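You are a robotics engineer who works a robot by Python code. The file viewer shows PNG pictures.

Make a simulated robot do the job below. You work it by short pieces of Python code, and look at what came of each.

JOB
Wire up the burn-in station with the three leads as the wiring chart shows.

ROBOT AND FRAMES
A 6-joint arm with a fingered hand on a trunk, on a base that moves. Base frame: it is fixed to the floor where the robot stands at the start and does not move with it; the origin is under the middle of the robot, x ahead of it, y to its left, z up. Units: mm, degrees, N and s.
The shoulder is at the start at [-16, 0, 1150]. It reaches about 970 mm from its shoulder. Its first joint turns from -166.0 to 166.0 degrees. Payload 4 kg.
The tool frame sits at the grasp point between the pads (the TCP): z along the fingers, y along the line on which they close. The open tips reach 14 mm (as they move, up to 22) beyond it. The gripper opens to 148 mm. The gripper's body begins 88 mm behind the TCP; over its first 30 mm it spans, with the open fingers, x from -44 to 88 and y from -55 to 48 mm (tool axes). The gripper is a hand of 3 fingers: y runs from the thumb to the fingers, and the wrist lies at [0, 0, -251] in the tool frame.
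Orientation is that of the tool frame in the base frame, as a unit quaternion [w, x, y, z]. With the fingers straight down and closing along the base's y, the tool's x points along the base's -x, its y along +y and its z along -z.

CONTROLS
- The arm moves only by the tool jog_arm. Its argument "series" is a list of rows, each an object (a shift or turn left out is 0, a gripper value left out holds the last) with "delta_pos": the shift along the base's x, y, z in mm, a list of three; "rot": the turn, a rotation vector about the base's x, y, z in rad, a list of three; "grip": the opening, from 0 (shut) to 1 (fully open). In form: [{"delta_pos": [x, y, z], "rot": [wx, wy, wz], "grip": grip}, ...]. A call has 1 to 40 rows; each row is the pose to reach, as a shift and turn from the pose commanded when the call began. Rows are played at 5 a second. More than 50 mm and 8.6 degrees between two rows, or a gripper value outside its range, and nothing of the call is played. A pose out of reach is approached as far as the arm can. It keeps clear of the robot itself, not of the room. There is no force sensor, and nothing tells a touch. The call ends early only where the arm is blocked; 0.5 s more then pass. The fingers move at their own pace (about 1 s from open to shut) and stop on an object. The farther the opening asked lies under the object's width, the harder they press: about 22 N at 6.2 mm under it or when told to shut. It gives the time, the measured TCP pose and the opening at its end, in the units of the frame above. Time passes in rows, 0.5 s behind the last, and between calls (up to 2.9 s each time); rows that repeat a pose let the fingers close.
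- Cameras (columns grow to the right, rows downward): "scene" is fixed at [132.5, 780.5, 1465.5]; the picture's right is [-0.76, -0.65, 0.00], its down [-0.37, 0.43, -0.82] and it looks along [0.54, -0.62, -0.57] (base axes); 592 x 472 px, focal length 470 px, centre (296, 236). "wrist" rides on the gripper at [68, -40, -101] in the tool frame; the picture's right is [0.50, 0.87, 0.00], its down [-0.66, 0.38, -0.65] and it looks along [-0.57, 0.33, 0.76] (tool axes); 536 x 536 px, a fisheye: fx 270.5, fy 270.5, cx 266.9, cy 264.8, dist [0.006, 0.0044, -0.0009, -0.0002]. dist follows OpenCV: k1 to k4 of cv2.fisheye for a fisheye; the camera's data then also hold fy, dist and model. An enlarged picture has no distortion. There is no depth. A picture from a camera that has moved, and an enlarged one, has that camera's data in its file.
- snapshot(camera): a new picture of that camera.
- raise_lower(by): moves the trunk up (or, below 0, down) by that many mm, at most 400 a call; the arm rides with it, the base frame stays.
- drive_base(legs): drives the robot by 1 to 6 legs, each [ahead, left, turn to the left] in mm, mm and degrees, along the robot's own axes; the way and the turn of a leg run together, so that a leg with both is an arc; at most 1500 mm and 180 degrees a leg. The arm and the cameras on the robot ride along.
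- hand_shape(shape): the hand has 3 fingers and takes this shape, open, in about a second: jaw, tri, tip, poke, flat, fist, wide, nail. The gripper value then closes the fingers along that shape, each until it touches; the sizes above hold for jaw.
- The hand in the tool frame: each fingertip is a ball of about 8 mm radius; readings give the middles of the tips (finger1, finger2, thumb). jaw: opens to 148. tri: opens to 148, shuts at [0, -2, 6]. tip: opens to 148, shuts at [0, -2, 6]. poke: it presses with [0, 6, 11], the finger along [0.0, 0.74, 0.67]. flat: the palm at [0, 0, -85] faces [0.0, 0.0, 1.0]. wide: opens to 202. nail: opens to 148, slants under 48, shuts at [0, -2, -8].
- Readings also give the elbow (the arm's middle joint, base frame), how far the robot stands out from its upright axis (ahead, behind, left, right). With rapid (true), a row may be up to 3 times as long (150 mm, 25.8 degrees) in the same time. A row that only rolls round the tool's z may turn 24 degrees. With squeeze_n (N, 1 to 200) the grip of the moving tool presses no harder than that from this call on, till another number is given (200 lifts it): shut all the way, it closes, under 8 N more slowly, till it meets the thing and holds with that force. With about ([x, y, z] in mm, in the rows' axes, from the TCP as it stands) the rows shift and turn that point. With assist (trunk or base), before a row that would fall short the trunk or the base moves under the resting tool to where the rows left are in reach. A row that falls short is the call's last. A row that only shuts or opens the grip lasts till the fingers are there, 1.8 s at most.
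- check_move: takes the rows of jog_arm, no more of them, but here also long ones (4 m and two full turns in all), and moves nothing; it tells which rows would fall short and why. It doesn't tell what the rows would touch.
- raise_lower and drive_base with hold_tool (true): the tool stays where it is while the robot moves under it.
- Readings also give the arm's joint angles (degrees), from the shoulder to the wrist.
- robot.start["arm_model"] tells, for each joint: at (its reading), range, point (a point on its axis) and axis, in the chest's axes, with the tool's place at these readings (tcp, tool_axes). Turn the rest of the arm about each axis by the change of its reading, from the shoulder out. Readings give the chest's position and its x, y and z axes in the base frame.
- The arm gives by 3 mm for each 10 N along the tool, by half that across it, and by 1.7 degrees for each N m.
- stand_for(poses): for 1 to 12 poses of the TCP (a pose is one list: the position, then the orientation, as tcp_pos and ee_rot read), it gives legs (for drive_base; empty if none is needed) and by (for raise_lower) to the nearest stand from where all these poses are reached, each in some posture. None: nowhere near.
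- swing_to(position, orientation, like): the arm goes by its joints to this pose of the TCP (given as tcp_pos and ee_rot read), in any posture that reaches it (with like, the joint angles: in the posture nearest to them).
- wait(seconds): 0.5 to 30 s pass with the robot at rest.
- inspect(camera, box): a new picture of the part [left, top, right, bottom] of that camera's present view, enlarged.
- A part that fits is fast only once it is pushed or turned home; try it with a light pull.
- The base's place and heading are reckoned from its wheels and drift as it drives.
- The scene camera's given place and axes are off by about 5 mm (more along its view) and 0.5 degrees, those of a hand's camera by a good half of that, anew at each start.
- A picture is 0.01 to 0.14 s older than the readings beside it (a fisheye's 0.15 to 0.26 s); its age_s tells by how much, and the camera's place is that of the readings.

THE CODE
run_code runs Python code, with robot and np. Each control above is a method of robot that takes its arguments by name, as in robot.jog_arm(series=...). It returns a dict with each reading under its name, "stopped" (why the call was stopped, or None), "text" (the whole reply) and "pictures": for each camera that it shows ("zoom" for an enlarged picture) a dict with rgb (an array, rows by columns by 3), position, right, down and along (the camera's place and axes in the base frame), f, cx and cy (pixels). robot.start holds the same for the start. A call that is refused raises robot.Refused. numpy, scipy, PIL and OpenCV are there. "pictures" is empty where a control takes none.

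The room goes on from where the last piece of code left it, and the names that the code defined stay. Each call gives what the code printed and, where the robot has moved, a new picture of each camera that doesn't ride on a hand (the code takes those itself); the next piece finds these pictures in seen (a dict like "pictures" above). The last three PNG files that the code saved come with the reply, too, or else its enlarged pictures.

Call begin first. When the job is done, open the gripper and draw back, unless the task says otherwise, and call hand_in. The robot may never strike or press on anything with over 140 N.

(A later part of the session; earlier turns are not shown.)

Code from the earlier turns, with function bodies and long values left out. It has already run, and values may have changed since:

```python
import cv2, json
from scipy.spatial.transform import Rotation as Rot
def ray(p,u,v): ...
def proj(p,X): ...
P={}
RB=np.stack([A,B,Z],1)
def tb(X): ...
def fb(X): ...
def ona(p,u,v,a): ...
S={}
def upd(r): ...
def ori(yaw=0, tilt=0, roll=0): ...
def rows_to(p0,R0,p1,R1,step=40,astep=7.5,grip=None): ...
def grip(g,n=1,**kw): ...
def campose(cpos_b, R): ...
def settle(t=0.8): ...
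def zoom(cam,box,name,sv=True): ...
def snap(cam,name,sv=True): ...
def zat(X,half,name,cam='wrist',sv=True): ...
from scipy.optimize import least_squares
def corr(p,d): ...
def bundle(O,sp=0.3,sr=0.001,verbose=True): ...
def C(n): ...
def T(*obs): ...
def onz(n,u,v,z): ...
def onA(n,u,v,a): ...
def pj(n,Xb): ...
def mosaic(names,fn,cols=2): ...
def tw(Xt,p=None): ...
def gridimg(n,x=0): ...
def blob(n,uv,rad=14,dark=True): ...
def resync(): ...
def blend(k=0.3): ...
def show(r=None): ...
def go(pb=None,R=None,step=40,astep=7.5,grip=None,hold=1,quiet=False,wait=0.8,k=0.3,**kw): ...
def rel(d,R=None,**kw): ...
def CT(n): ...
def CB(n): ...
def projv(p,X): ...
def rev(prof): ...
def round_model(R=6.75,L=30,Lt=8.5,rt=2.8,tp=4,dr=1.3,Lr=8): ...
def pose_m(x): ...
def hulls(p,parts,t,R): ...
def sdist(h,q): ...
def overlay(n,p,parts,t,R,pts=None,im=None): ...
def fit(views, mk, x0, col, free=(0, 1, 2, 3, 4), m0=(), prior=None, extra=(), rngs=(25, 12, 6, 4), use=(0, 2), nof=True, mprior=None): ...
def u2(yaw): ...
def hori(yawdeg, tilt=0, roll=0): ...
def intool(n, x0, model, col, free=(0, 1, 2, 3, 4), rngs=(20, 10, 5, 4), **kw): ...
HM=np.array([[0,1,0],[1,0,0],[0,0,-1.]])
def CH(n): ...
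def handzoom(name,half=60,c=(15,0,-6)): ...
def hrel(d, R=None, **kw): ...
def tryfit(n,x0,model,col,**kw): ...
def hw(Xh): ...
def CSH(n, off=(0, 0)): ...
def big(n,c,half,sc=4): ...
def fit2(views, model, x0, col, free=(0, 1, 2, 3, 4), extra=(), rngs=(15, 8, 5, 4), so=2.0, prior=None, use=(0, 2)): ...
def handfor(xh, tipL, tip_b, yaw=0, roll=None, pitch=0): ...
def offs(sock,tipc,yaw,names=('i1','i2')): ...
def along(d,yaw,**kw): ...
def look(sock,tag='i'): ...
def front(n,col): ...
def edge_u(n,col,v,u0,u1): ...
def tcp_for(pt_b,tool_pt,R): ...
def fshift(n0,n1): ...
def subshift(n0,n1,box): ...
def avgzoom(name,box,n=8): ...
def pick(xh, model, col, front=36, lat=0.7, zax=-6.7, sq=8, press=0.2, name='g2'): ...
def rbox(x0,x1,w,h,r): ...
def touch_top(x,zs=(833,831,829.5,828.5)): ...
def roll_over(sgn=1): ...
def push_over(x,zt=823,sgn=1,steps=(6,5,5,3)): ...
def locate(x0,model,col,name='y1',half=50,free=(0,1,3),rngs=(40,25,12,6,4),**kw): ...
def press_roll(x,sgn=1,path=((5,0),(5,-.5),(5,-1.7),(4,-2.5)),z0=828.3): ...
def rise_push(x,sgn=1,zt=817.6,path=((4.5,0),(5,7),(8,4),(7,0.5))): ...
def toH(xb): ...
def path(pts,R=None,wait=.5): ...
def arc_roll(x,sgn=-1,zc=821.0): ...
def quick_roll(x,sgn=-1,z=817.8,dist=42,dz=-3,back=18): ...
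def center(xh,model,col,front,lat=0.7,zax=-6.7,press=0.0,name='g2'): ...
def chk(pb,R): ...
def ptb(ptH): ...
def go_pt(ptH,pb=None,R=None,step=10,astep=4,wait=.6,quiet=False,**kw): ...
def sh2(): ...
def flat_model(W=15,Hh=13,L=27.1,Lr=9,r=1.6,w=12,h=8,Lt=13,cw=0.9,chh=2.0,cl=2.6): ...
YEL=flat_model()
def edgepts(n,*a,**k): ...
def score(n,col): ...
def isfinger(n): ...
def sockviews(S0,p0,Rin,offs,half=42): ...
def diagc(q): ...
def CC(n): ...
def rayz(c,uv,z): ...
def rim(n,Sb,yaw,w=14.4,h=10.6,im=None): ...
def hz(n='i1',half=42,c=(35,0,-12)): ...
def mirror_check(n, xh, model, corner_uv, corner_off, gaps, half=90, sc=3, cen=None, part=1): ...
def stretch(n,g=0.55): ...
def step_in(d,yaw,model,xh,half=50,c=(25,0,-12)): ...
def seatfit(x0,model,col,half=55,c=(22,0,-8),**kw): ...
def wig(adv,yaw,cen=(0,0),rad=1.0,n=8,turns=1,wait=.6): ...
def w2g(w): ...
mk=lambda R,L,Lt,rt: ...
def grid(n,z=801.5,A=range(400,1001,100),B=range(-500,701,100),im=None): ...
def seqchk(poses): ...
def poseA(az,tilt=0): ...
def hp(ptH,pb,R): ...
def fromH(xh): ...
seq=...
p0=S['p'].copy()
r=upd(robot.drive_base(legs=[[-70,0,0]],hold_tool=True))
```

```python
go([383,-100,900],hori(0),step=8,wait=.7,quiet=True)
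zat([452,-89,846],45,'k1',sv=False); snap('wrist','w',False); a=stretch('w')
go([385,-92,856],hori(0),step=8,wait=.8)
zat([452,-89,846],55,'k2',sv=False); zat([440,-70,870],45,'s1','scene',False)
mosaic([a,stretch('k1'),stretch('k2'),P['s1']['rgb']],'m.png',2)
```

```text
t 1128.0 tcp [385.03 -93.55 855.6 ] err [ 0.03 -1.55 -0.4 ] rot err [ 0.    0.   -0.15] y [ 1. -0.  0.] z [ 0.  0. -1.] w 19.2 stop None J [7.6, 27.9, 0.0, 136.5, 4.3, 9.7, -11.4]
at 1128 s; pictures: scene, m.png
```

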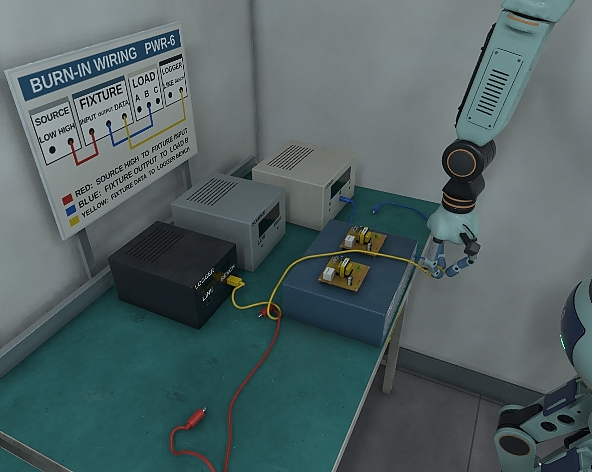

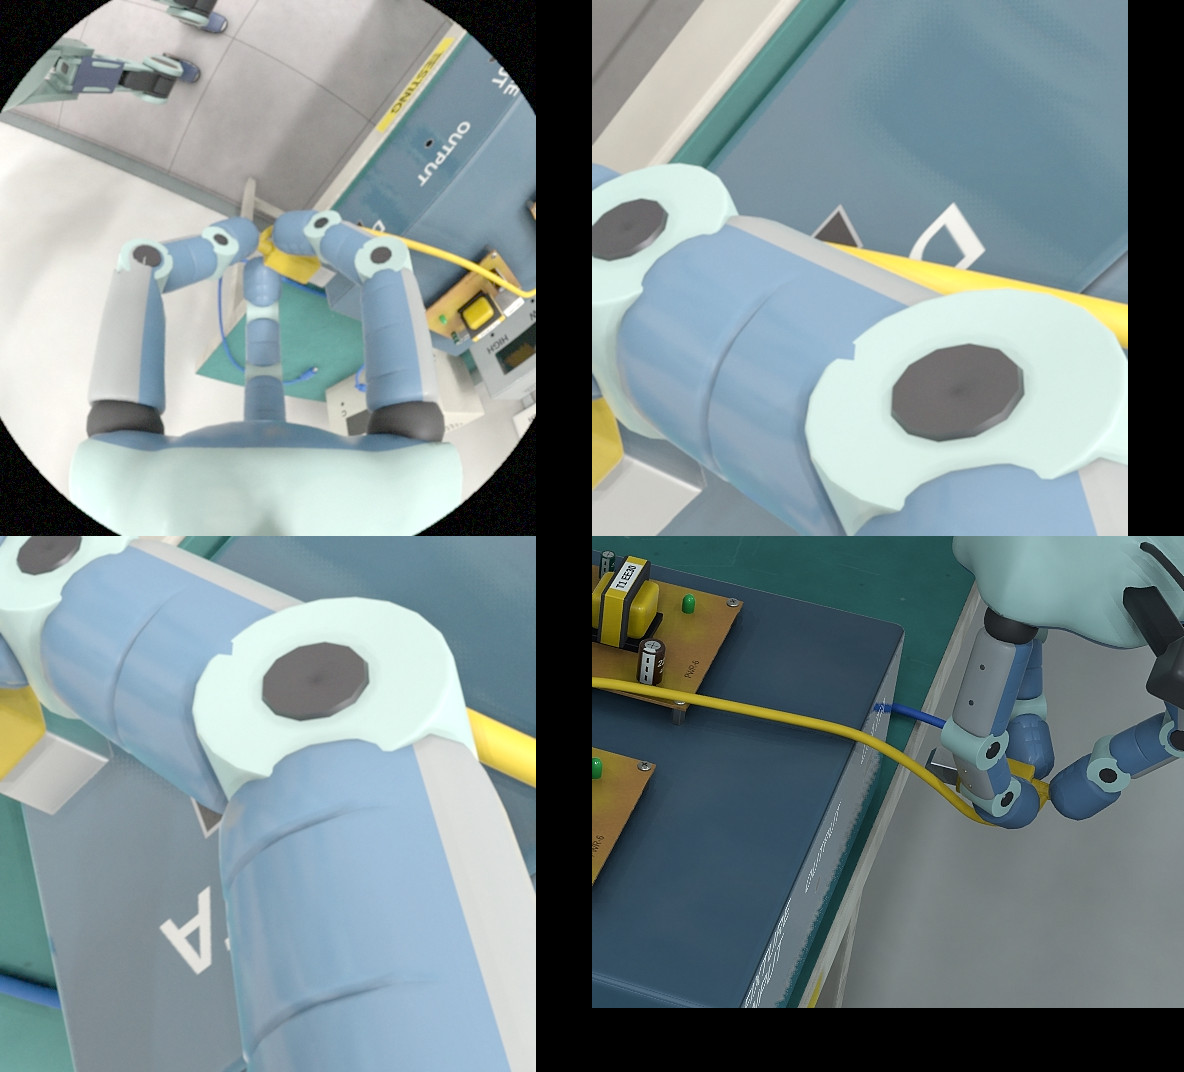

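```python
ims=[]
for n,p in [('k1',[388,-62,856]),('k2',[398,-30,850]),('k3',[375,-45,880])]:
    go(p,hori(0),step=8,wait=.8,quiet=True); zat([452,-89,846],36,n,sv=False); ims.append(stretch(n))
mosaic(ims,'m.png',3)
```

```text
at 1134 s; pictures: scene, m.png
```

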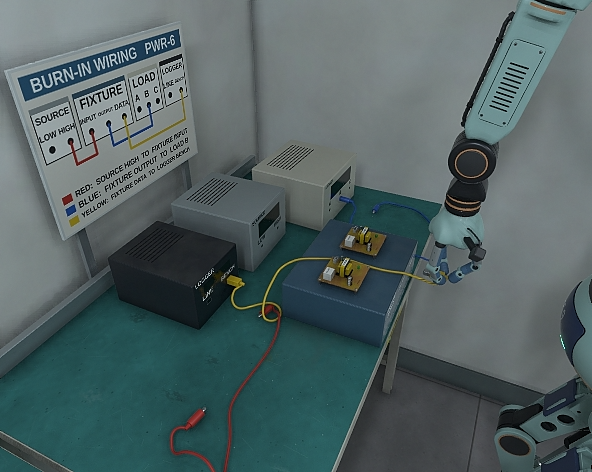

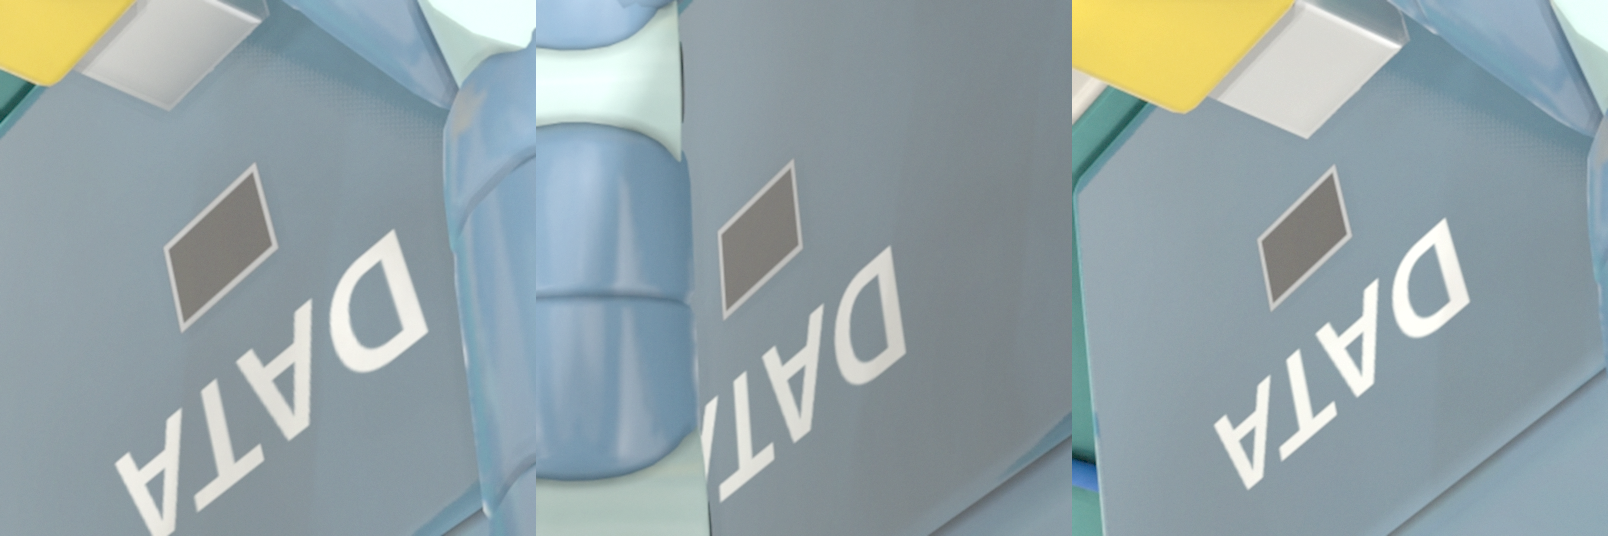

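```python
K={'k1':[(255,163),(278,247),(182,333),(163,248)],'k2':[(258,158),(267,247),(188,321),(182,232)],'k3':[(263,164),(280,236),(200,311),(185,240)]}
cs=[]
for i in range(4):
    X,e=T(*[(n,*K[n][i]) for n in K]); cs.append(X); print(X,e)
print('centre',np.mean(cs,0))
for n in K: print(n,np.mean([onz(n,*K[n][i],846+[-5,5,5,-5][i]) for i in range(4)],0))
print('bottom edge',onz('k3',3,190,801.5),onz('k3',75,100,801.5),'top edge',onz('k3',320,535,886),onz('k3',530,372,886))
snap('wrist','w',False); big_=cv2.resize(stretch('w'),None,fx=2,fy=2,interpolation=cv2.INTER_CUBIC); mosaic([big_],'m.png',1)
```

```text
[446.76 -77.92 841.83] [0.69, 0.25, 0.72]
[446.67 -77.84 852.25] [0.63, 0.28, 0.67]
[446.27 -91.35 852.88] [0.69, 0.24, 0.69]
[446.65 -91.96 842.  ] [0.65, 0.22, 0.66]
centre [446.59 -84.77 847.24]
k1 [447.88 -86.68 846.  ]
k2 [447.34 -86.1  846.  ]
k3 [447.83 -85.1  846.  ]
bottom edge [ 450.47 -129.75  801.5 ] [ 449.25 -109.87  801.5 ] top edge [446.72 -80.8  886.  ] [446.49 -53.14 886.  ]
at 1134 s; pictures: m.png
```

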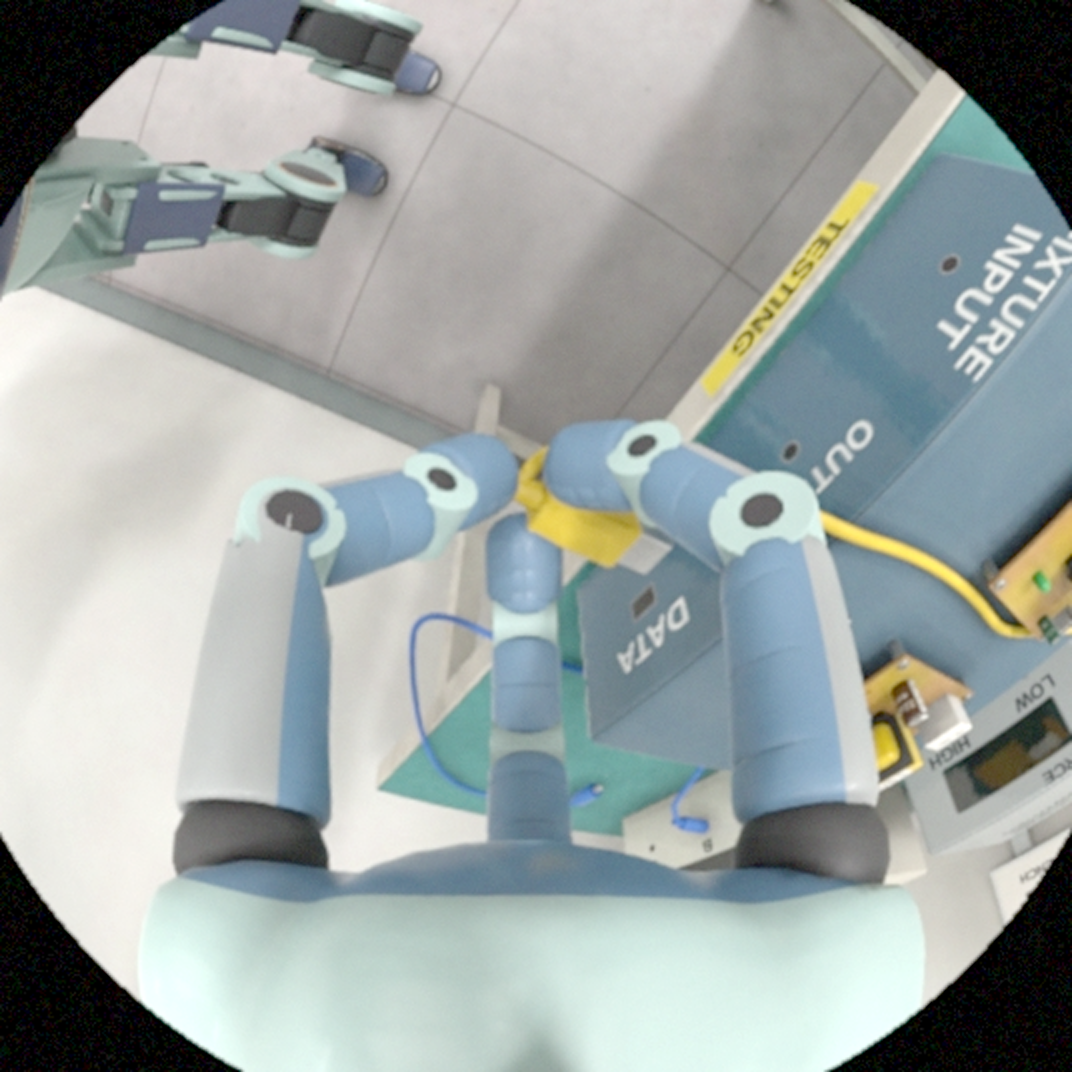

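```python
q=np.array([onz('w',u/2-.25,v/2-.25,846) for u,v in [(950,264),(791,451),(643,601)]]); print(q); yawF=-np.degrees(np.polyfit(q[:,1],q[:,0],1)[0]); print(yawF)
go([392,-78,853],hori(0),step=8,wait=.8,quiet=True)
hz('i1',50,(26,0,-10)); zat(tb(S['p'])+[20,0,-8],20,'s1','scene',False)
x,ims=fit2(['i1'],YEL,[29,0,-8,0,0.05,0],'yellow',free=(0,1,2,3,4,5),rngs=(20,10,6,4),prior={5:(0,0.05)})
mosaic([stretch('i1')]+ims+[overlay('s1',CSH('s1'),YEL,*pose_m(x))],'m.png',3)
```

```text
[[447.18  74.92 846.  ]
 [447.09  -4.75 846.  ]
 [446.48 -84.18 846.  ]]
-0.25348337370468205
fit pos [29.31 -0.4  -7.32] ypr [ 4.66 -6.07 -0.49] off [] n [38] mad 0.18 sd [0.15 0.24 0.31 0.94 1.32 1.15]
at 1137 s; pictures: scene, m.png
```

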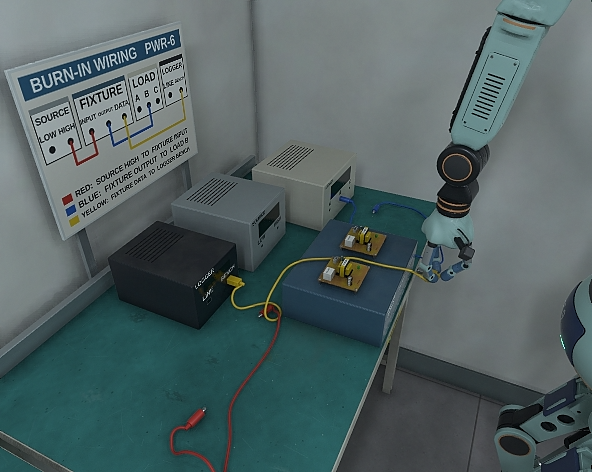

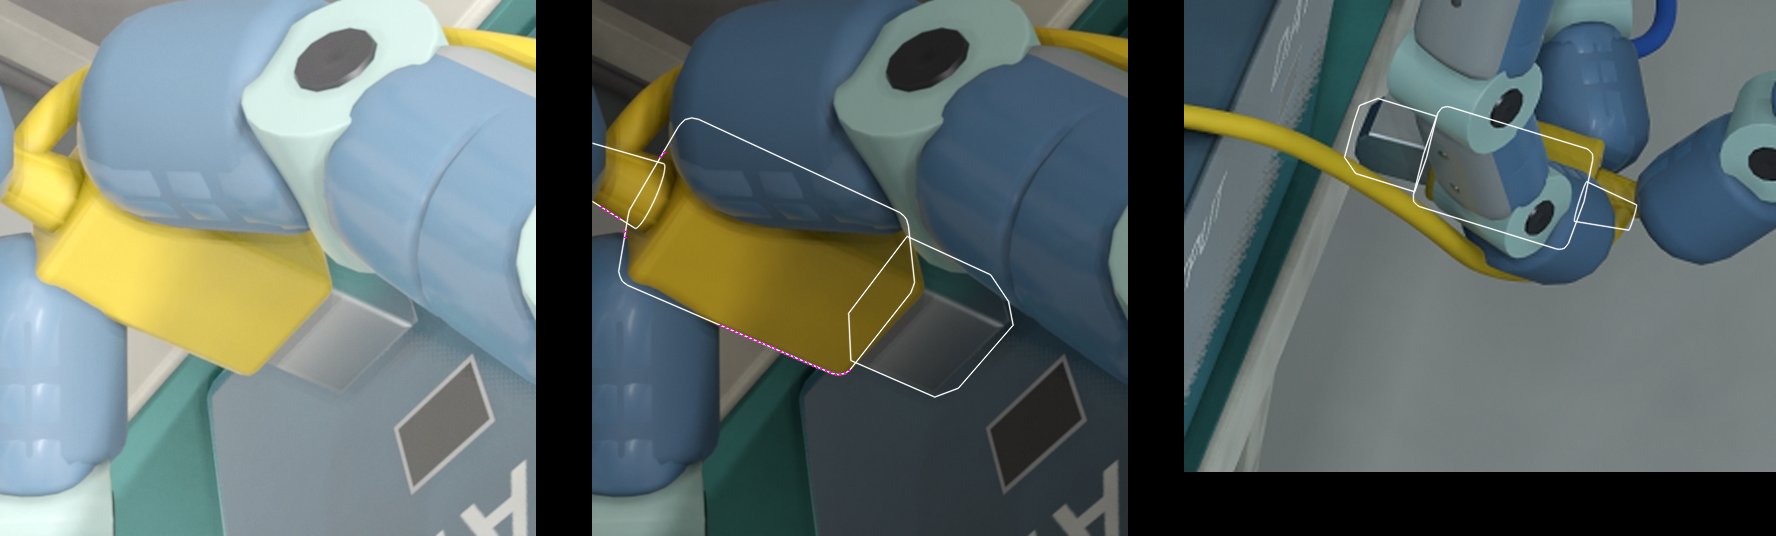

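```python
hz('i1',42,(25,0,-8)); zat(tb(S['p'])+[25,0,-8],12,'s1','scene',False)
def gridim(im,sc=2,st=50):
    im=cv2.resize(im,None,fx=sc,fy=sc,interpolation=cv2.INTER_CUBIC); return im
mosaic([gridim(stretch('i1'))],'m.png',1); mosaic([gridim(stretch('s1'))],'m2.png',1)
```

```text
at 1137 s; pictures: m.png, m2.png
```

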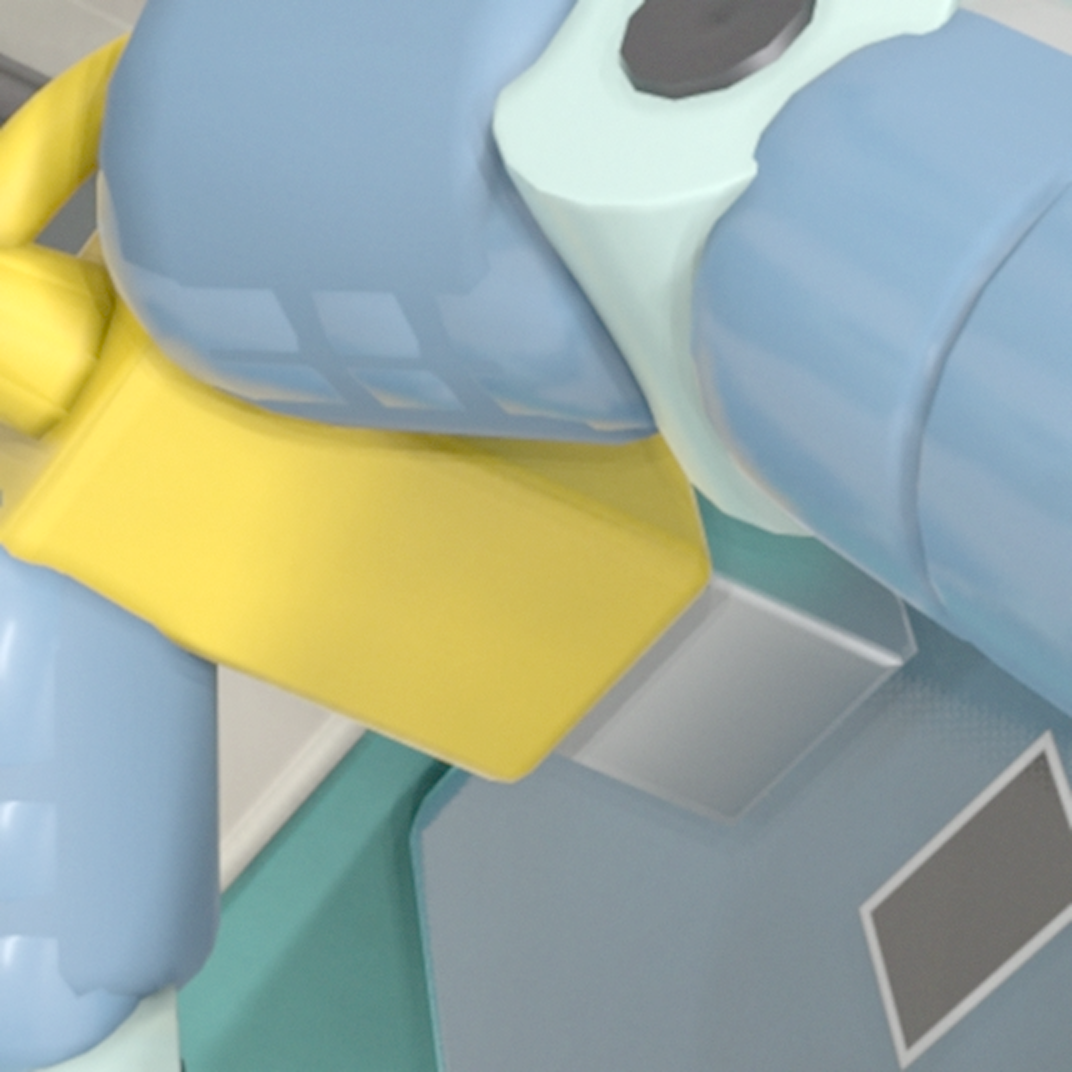

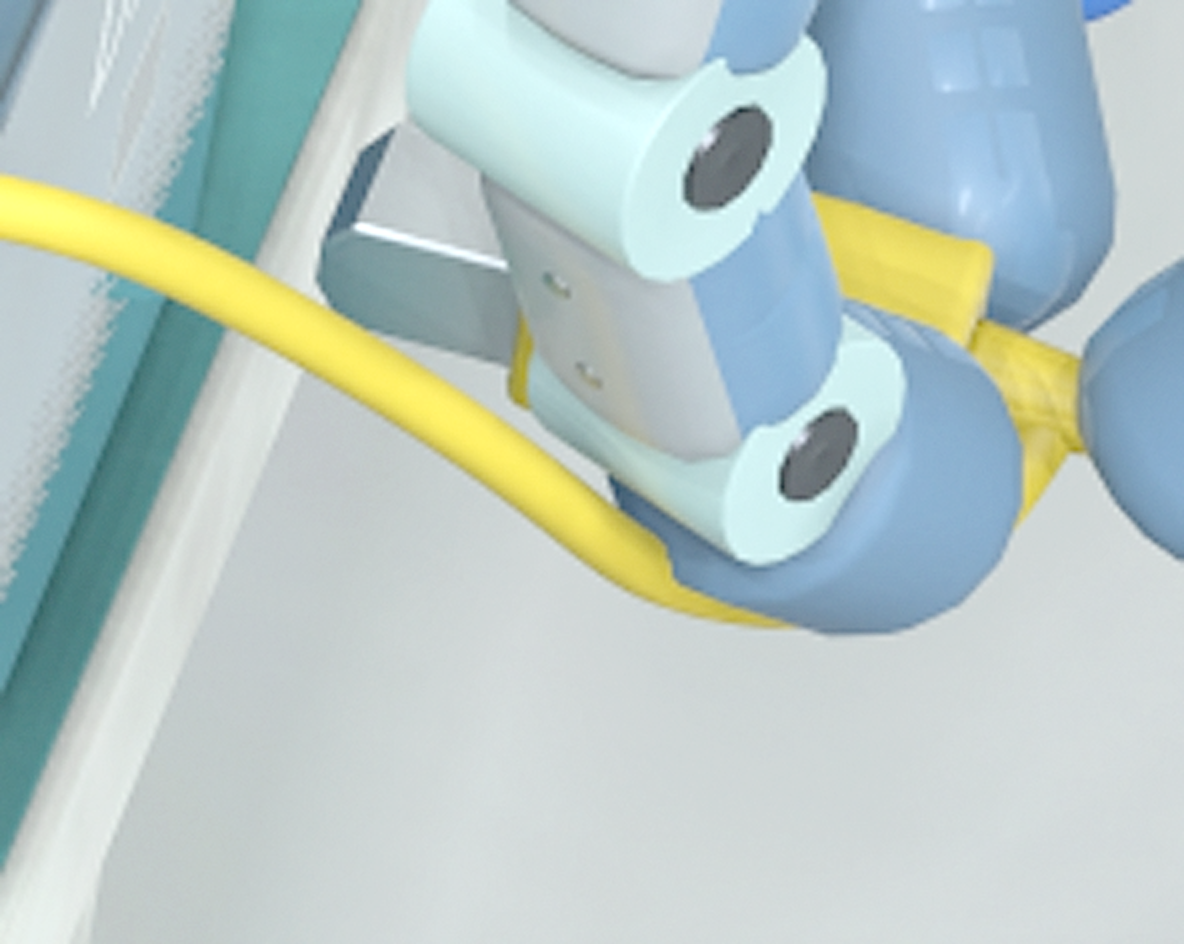

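```python
def pnp(model,x0,corners,sil,so=3.0,free=(0,1,2,3,4,5),prior=None):
    # corners: (name,pt,u,v); sil: (name,part,u,v)
    names=sorted({c[0] for c in corners}|{s[0] for s in sil}); sv=[n for n in names if P[n]['cam']=='scene']
    base={n:(CSH(n) if n in sv else CH(n)) for n in names}; x=np.array(x0,float); free=list(free)
    def cam(n,off):
        if n not in sv: return base[n]
        q=dict(base[n]); o=off[sv.index(n)]; q['position']=q['position']+o[0]*q['right']+o[1]*q['down']; return q
    def res(y):
        xx=x.copy(); xx[free]=y[:len(free)]; o=y[len(free):].reshape(-1,2); t,R=pose_m(xx); r=list(o.ravel()/so)
        for n,pt,u,v in corners: r+=list(np.array(proj(cam(n,o),t+R@np.array(pt,float)))-[u,v])
        H={n:hulls(cam(n,o),model,t,R) for n in names}
        for n,k,u,v in sil: r+=list(sdist(H[n][k],np.array([[u,v]],float)))
        if prior: r+=[(xx[i]-v)/s for i,(v,s) in prior.items()]
        return np.array(r)
    s=least_squares(res,np.r_[x[free],np.zeros(2*len(sv))],x_scale='jac'); x[free]=s.x[:len(free)]; o=s.x[len(free):].reshape(-1,2)
    sd=np.sqrt(np.diag(np.linalg.pinv(s.jac.T@s.jac)))[:len(free)]*np.array([1,1,1,57.3,57.3,57.3])[free]
    print('pnp',x[:3],np.degrees(x[3:]),'off',o.ravel(),'rms',np.sqrt(np.mean(s.fun**2)).round(2),'sd',sd)
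    return x,[overlay(n,cam(n,o),model,*pose_m(x)) for n in names]
h=lambda u,v:(u/2-.25,v/2-.25)
co=[('i1',(10.4,6,4),*h(901,664)),('i1',(10.4,-6,4),*h(732,823)),('i1',(13,5.1,2),*h(917,650)),('s1',(10.4,6,4),*h(357,227)),('s1',(10.4,-6,4),*h(394,128))]
si=[('i1',0,*h(*p)) for p in [(710,577),(700,520),(690,480),(650,648),(570,733),(510,781),(440,762),(330,712),(230,668),(5,545),(3,510),(90,245)]]+[('i1',1,*h(570,760))]+[('s1',0,*h(*p)) for p in [(988,246),(900,219),(830,198),(511,396)]]+[('s1',1,*h(500,361))]
x,ims=pnp(YEL,[29,0,-8,0,0,0],co,si); mosaic(ims,'m.png',2)
```

```text
pnp [29.59 -0.4  -7.47] [0.78 0.57 0.97] off [-1.72  0.97] rms 2.08 sd [0.14 0.14 0.2  0.27 0.3  0.56]
at 1137 s; pictures: m.png
```

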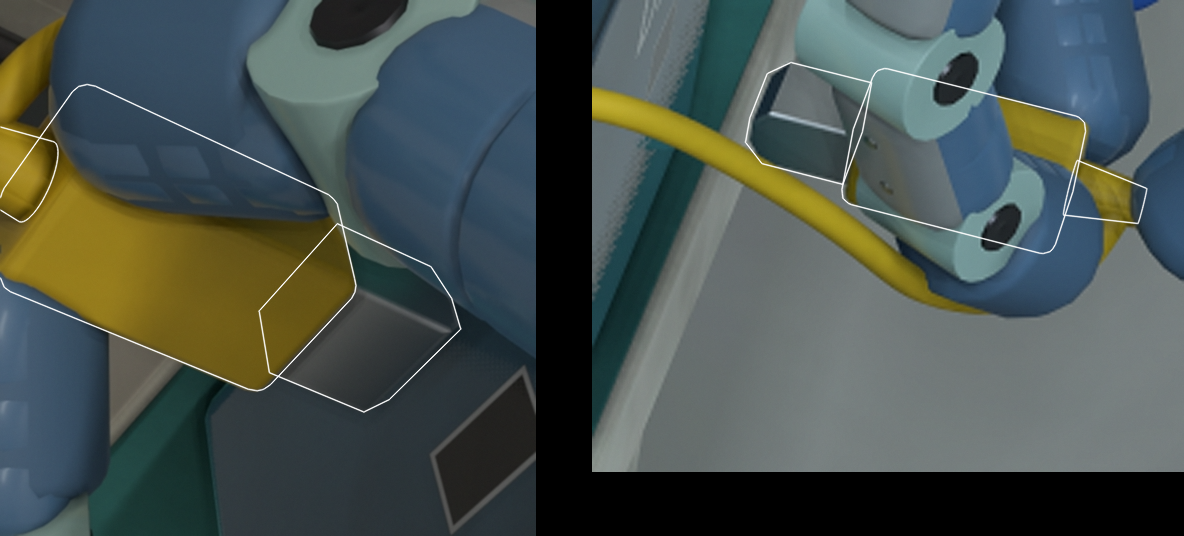

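```python
xhY=x.copy(); SD=np.array([447.5,-85.5,845.7]); yawF=-0.3
pt,Rt=handfor(xhY,13,SD-[8,0,0],yawF,0,0); print(pt)
go(pt,Rt,step=4,wait=.8,k=0)
pt,Rt=handfor(xhY,13,SD-[4,0,0],yawF,0,0); go(pt,Rt,step=2,wait=.8,k=0)
hz('i1',22,(44,0,-8))
def sockov(n,c,yaw=0,w=6.85,hh=5.2,im=None):
    im=stretch(n) if im is None else im; Rz=Rot.from_euler('z',yaw,degrees=True)
    W=np.array([c+Rz.apply([0,sx*w,sy*hh]) for sx,sy in [(1,1),(1,-1),(-1,-1),(-1,1)]])
    Hc=(W-tb(S['cp']))@(RB.T@S['cR']@HM); uv=projv(CH(n),Hc)
    cv2.polylines(im,[(uv*16).astype(np.int32)],True,(255,0,0),1,cv2.LINE_AA,4); return im
mosaic([gridim(sockov('i1',SD,im=overlay('i1',CH('i1'),YEL,*pose_m(xhY),im=stretch('i1'))))],'m.png',1)
```

```text
[396.85 -84.35 852.86]
t 1138.7 tcp [396.14 -84.57 851.6 ] err [-0.71 -0.21 -1.26] rot err [0.26 0.19 0.19] y [ 1.   -0.02  0.01] z [ 0.01 -0.01 -1.  ] w 18.7 stop None J [5.6, 29.0, 0.0, 134.8, -1.1, 9.9, -3.4]
t 1140.1 tcp [400.39 -84.23 852.1 ] err [-0.46  0.13 -0.76] rot err [0.19 0.28 0.19] y [ 1.   -0.02  0.01] z [ 0.01 -0.01 -1.  ] w 18.7 stop None J [5.5, 29.2, 0.0, 134.1, -1.1, 10.4, -3.3]
at 1140 s; pictures: scene, m.png
```

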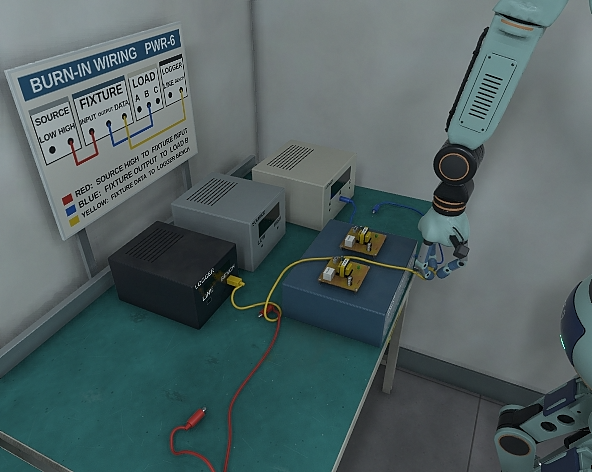

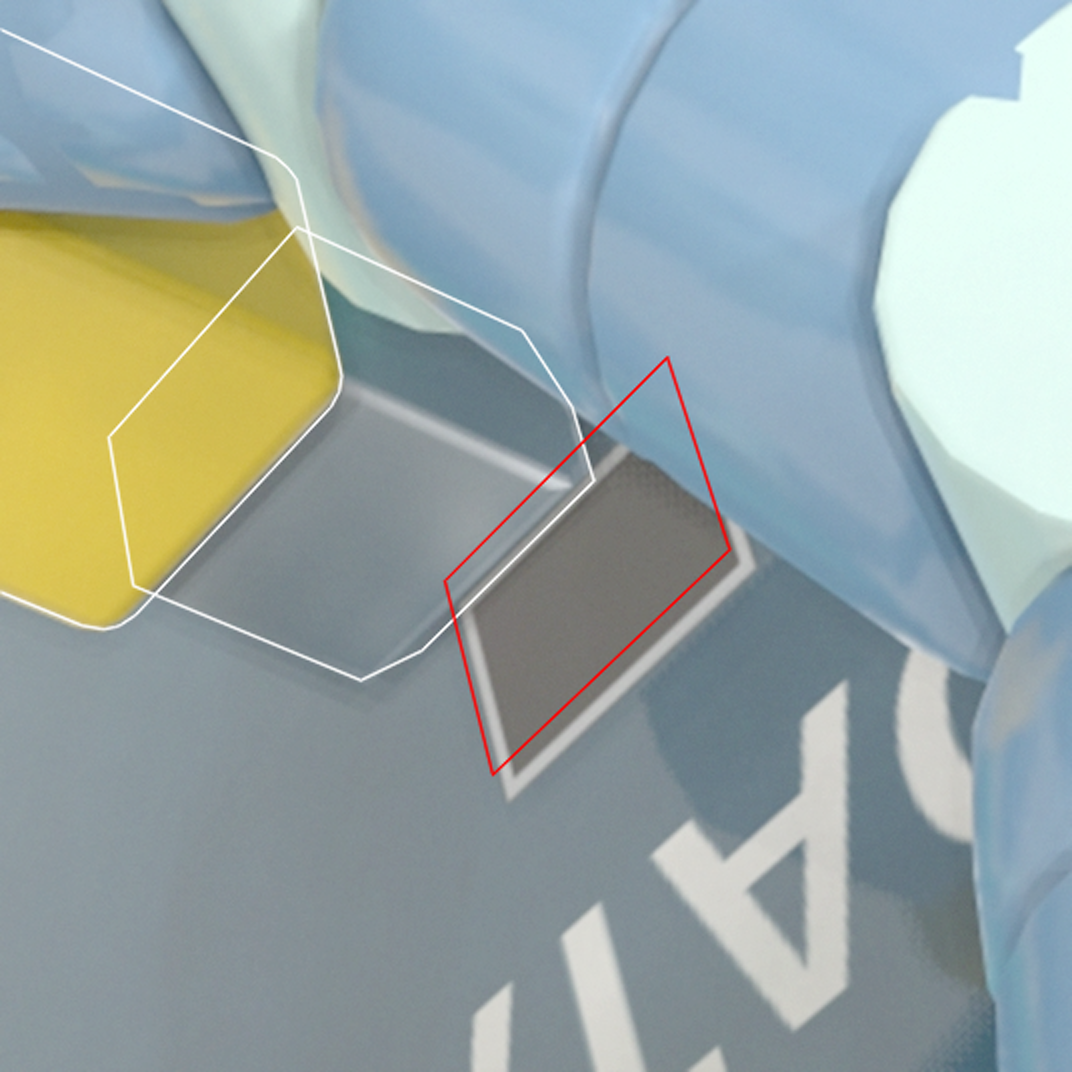

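```python
def sockoff(n,xh,Lt,obs,gaps):
    # obs: list of ((left,up) on the panel, (u,v)); panel normal = plug axis
    c=CH(n); t,R=pose_m(xh); tip=t+R@[Lt,0,0]; nrm=R[:,0]
    for g in gaps:
        out=[]
        for off,uv in obs:
            o,d=ray(c,*uv); X=o+d*((tip+g*nrm-o)@nrm)/(d@nrm); out.append(R.T@(X-tip)-[0,*off])
        print('gap',g,'socket-axis (left,up)',np.mean(out,0)[1:],'each',np.array(out)[:,1:].round(2).tolist())
sockoff('i1',xhY,13,[((6.85,5.2),h(756,567)),((-6.85,5.2),h(510,801))],[3.5,4,4.5,5,5.5])
```

```text
gap 3.5 socket-axis (left,up) [1.14 2.28] each [[1.24, 2.19], [1.05, 2.38]]
gap 4 socket-axis (left,up) [0.72 1.71] each [[0.86, 1.61], [0.59, 1.81]]
gap 4.5 socket-axis (left,up) [0.31 1.14] each [[0.48, 1.04], [0.13, 1.24]]
gap 5 socket-axis (left,up) [-0.11  0.56] each [[0.1, 0.46], [-0.32, 0.66]]
gap 5.5 socket-axis (left,up) [-0.53 -0.01] each [[-0.28, -0.11], [-0.78, 0.09]]
at 1140 s; pictures: none, as the robot has not moved
```

```python
ims=[]
for d in [[3,0,0.5],[2,0,0],[1.5,0,0],[1.5,0,0]]:
    r=along(d,yawF,step=1,wait=.6,quiet=True); hz('i1',28,(38,0,-8))
    print(tb(S['cp']),'err',tb(S['p']-S['cp']),r['width'],r['fingertips']); ims.append(overlay('i1',CH('i1'),YEL,*pose_m(xhY),im=stretch('i1')))
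mosaic(ims,'m.png',2)
```

```text
[403.85 -84.37 853.36] err [-1.02  1.01  1.14] 18.7 [[12.8, 5.0, 4.5], [-12.7, 4.7, 4.3], [0.0, -12.6, 3.5]]
[405.85 -84.38 853.36] err [-0.22  1.36 -0.36] 18.7 [[12.8, 5.0, 4.5], [-12.7, 4.7, 4.3], [0.0, -12.6, 3.5]]
[407.35 -84.39 853.36] err [-1.26 -0.64 -1.56] 18.7 [[12.8, 5.0, 4.5], [-12.7, 4.7, 4.3], [0.0, -12.6, 3.5]]
[408.85 -84.4  853.36] err [-1.99 -0.13 -1.56] 18.7 [[12.8, 5.0, 4.5], [-12.7, 4.7, 4.3], [0.0, -12.6, 3.5]]
at 1146 s; pictures: scene, m.png
```

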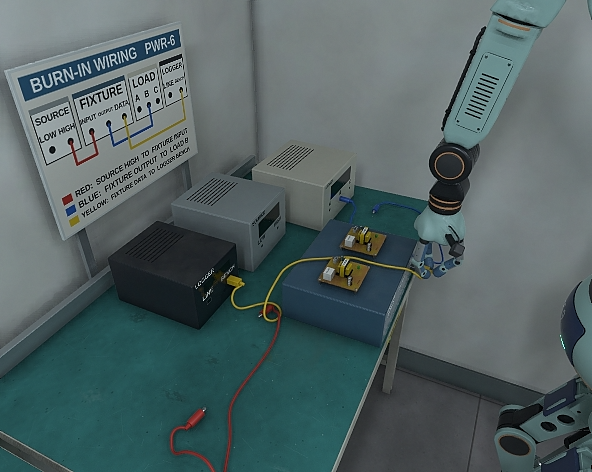

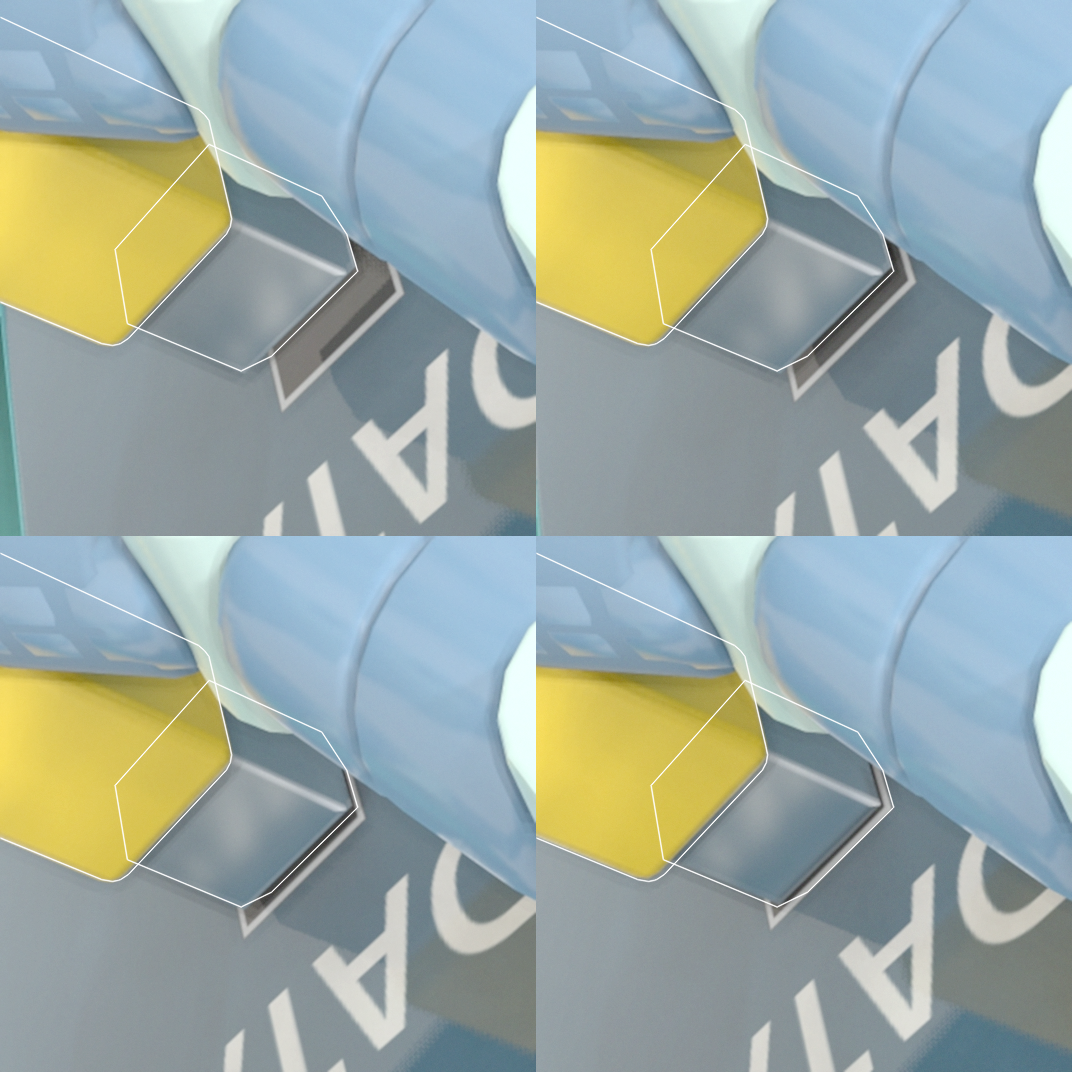

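```python
ims=[]
for k in range(4):
    r=wig(1.6,yawF,rad=0.6,n=6); hz('i1',32,(32,0,-8))
    print(tb(S['cp']),'err',tb(S['p']-S['cp']),r['width'],r['fingertips']); ims.append(overlay('i1',CH('i1'),YEL,*pose_m(xhY),im=stretch('i1')))
mosaic(ims,'m.png',2)
```

```text
[410.45 -84.4  853.36] err [-0.76  1.05 -0.56] 18.9 [[12.8, 5.0, 4.5], [-12.7, 4.7, 4.3], [0.0, -12.6, 3.5]]
[412.05 -84.41 853.36] err [-1.85  1.01 -1.86] 18.8 [[12.8, 5.0, 4.5], [-12.7, 4.7, 4.3], [0.3, -13.7, 4.5]]
[413.65 -84.42 853.36] err [-0.71  0.76 -0.86] 18.8 [[12.8, 5.0, 4.5], [-13.2, 4.1, 4.4], [0.3, -13.7, 4.5]]
[415.25 -84.43 853.36] err [-1.97  1.61 -1.16] 18.8 [[12.8, 5.0, 4.5], [-13.2, 4.1, 4.4], [0.3, -13.7, 4.5]]
at 1155 s; pictures: scene, m.png
```

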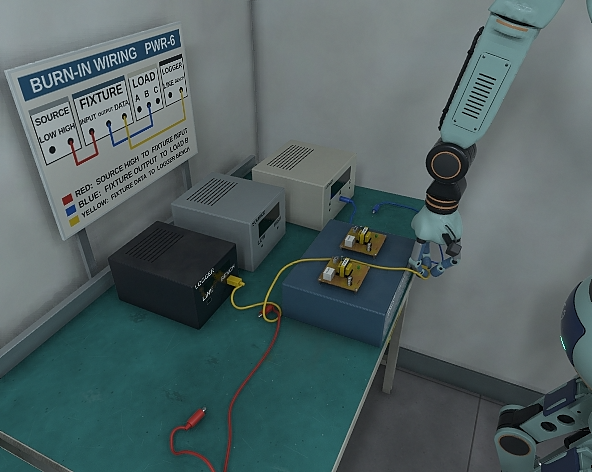

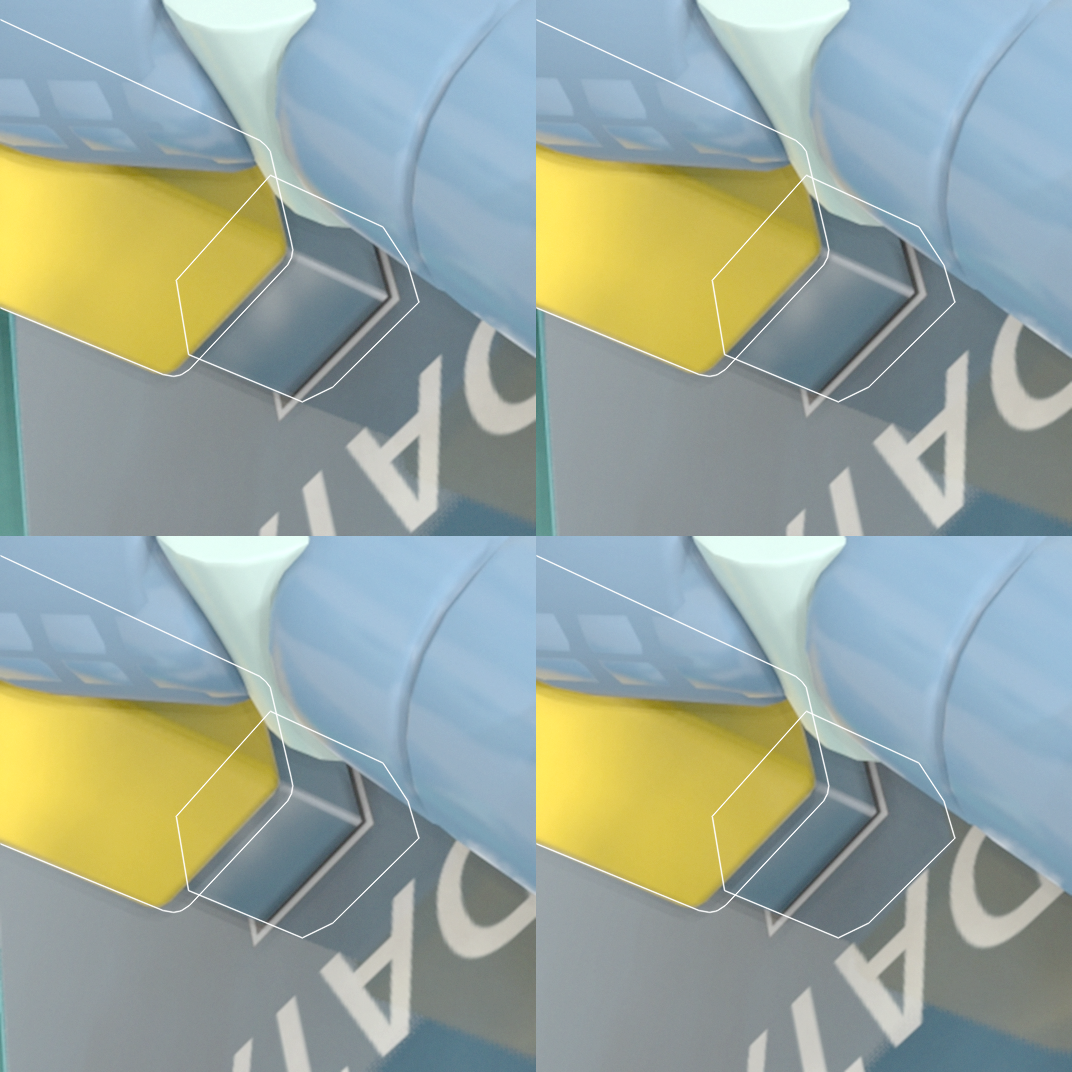

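```python
zat([440,-60,875],25,'s1','scene',False); a=stretch('s1')
r=wig(2.0,yawF,rad=0.6,n=6); hz('i1',32,(32,0,-8))
print(tb(S['cp']),'err',tb(S['p']-S['cp']),r['width'],r['fingertips'])
zat([440,-60,875],25,'s1','scene',False)
mosaic([a,stretch('s1'),overlay('i1',CH('i1'),YEL,*pose_m(xhY),im=stretch('i1'))],'m.png',3)
```

```text
[417.25 -84.44 853.36] err [-2.67  0.72 -1.66] 18.8 [[13.0, 3.7, 3.7], [-13.2, 4.1, 4.4], [0.3, -13.7, 4.5]]
at 1157 s; pictures: scene, m.png
```

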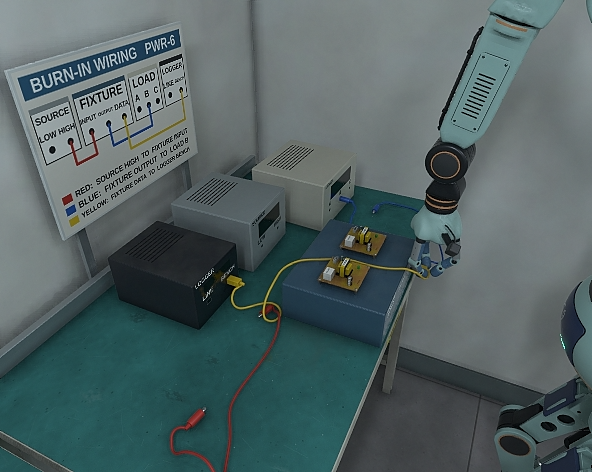

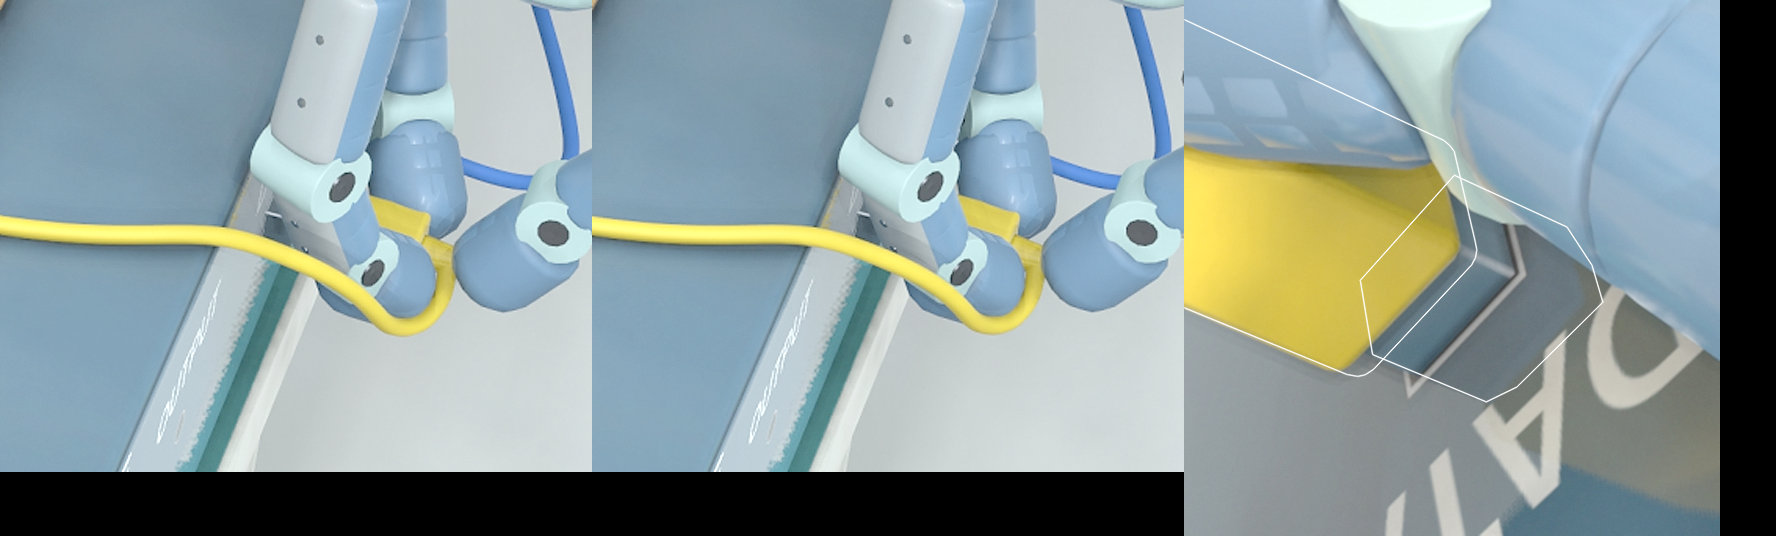

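```python
r=along([-2.5,0,0],yawF,step=1.5,wait=0,quiet=True)
grip(24/148,2); settle(.5)
r=along([-12,0,-1.5],yawF,step=2,wait=.7,quiet=True)
hz('i1',50,(28,0,-10))
x,m,ims=tryfit('i1',[41,-0.4,-6,0,0,0],YEL,'yellow')
zat([430,-80,855],22,'s1','scene',False)
mosaic([stretch('i1')]+ims+[stretch('s1')],'m.png',3)
```

```text
fit pos [40.05  0.33 -5.96] ypr [-0.78  0.65  0.  ] m [] n [107] mad 0.24 sd [0.13 0.1  0.16 0.35 0.45]
at 1162 s; pictures: scene, m.png
```

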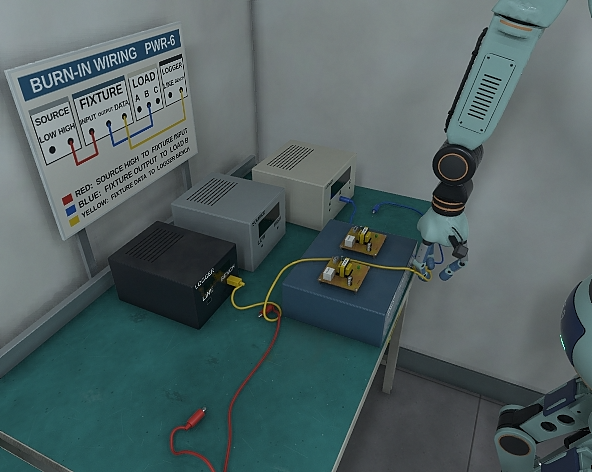

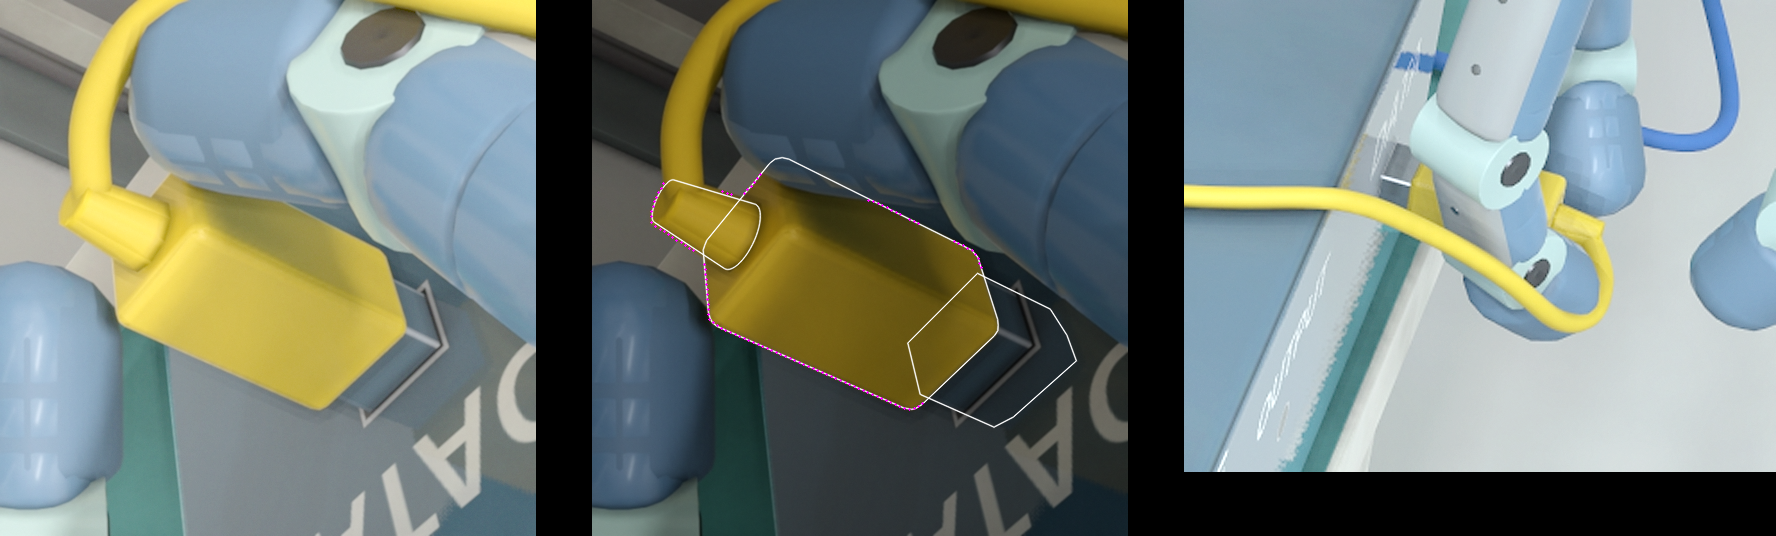

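```python
xhY=x.copy()
along([-0.8,0.3,0],yawF,wait=0,quiet=True)
r=grip(0,2,squeeze_n=12); r=settle(.5); print(r['width'],r['fingertips'])
ims=[]
for k in range(4):
    r=wig(2.0,yawF,rad=0.8,n=8); hz('i1',32,(34,0,-10))
    print(tb(S['cp']),'err',tb(S['p']-S['cp']),r['width'],r['fingertips']); ims.append(stretch('i1',.7))
mosaic(ims,'m.png',2)
```

```text
0.1 [[9.8, 6.4, 6.1], [-9.7, 4.6, 6.3], [-0.2, -5.5, 5.1]]
[403.95 -84.07 851.86] err [-1.72 -1.    0.24] 0.1 [[9.5, 4.8, 6.3], [-10.0, 3.0, 6.1], [-0.2, -5.5, 5.1]]
[405.95 -84.08 851.86] err [-1.56  0.37 -1.06] 0.1 [[8.8, 5.8, 5.5], [-9.0, 2.0, 4.6], [-0.2, -5.5, 5.1]]
[407.95 -84.09 851.86] err [-3.22  0.49 -1.16] 0.1 [[8.8, 5.8, 5.5], [-7.7, -2.3, 4.1], [-0.2, -5.5, 5.1]]
[409.95 -84.1  851.86] err [-4.72  0.05 -0.66] 0.1 [[8.8, 5.8, 5.5], [-7.7, -2.3, 4.1], [-0.2, -5.5, 5.1]]
at 1175 s; pictures: scene, m.png
```

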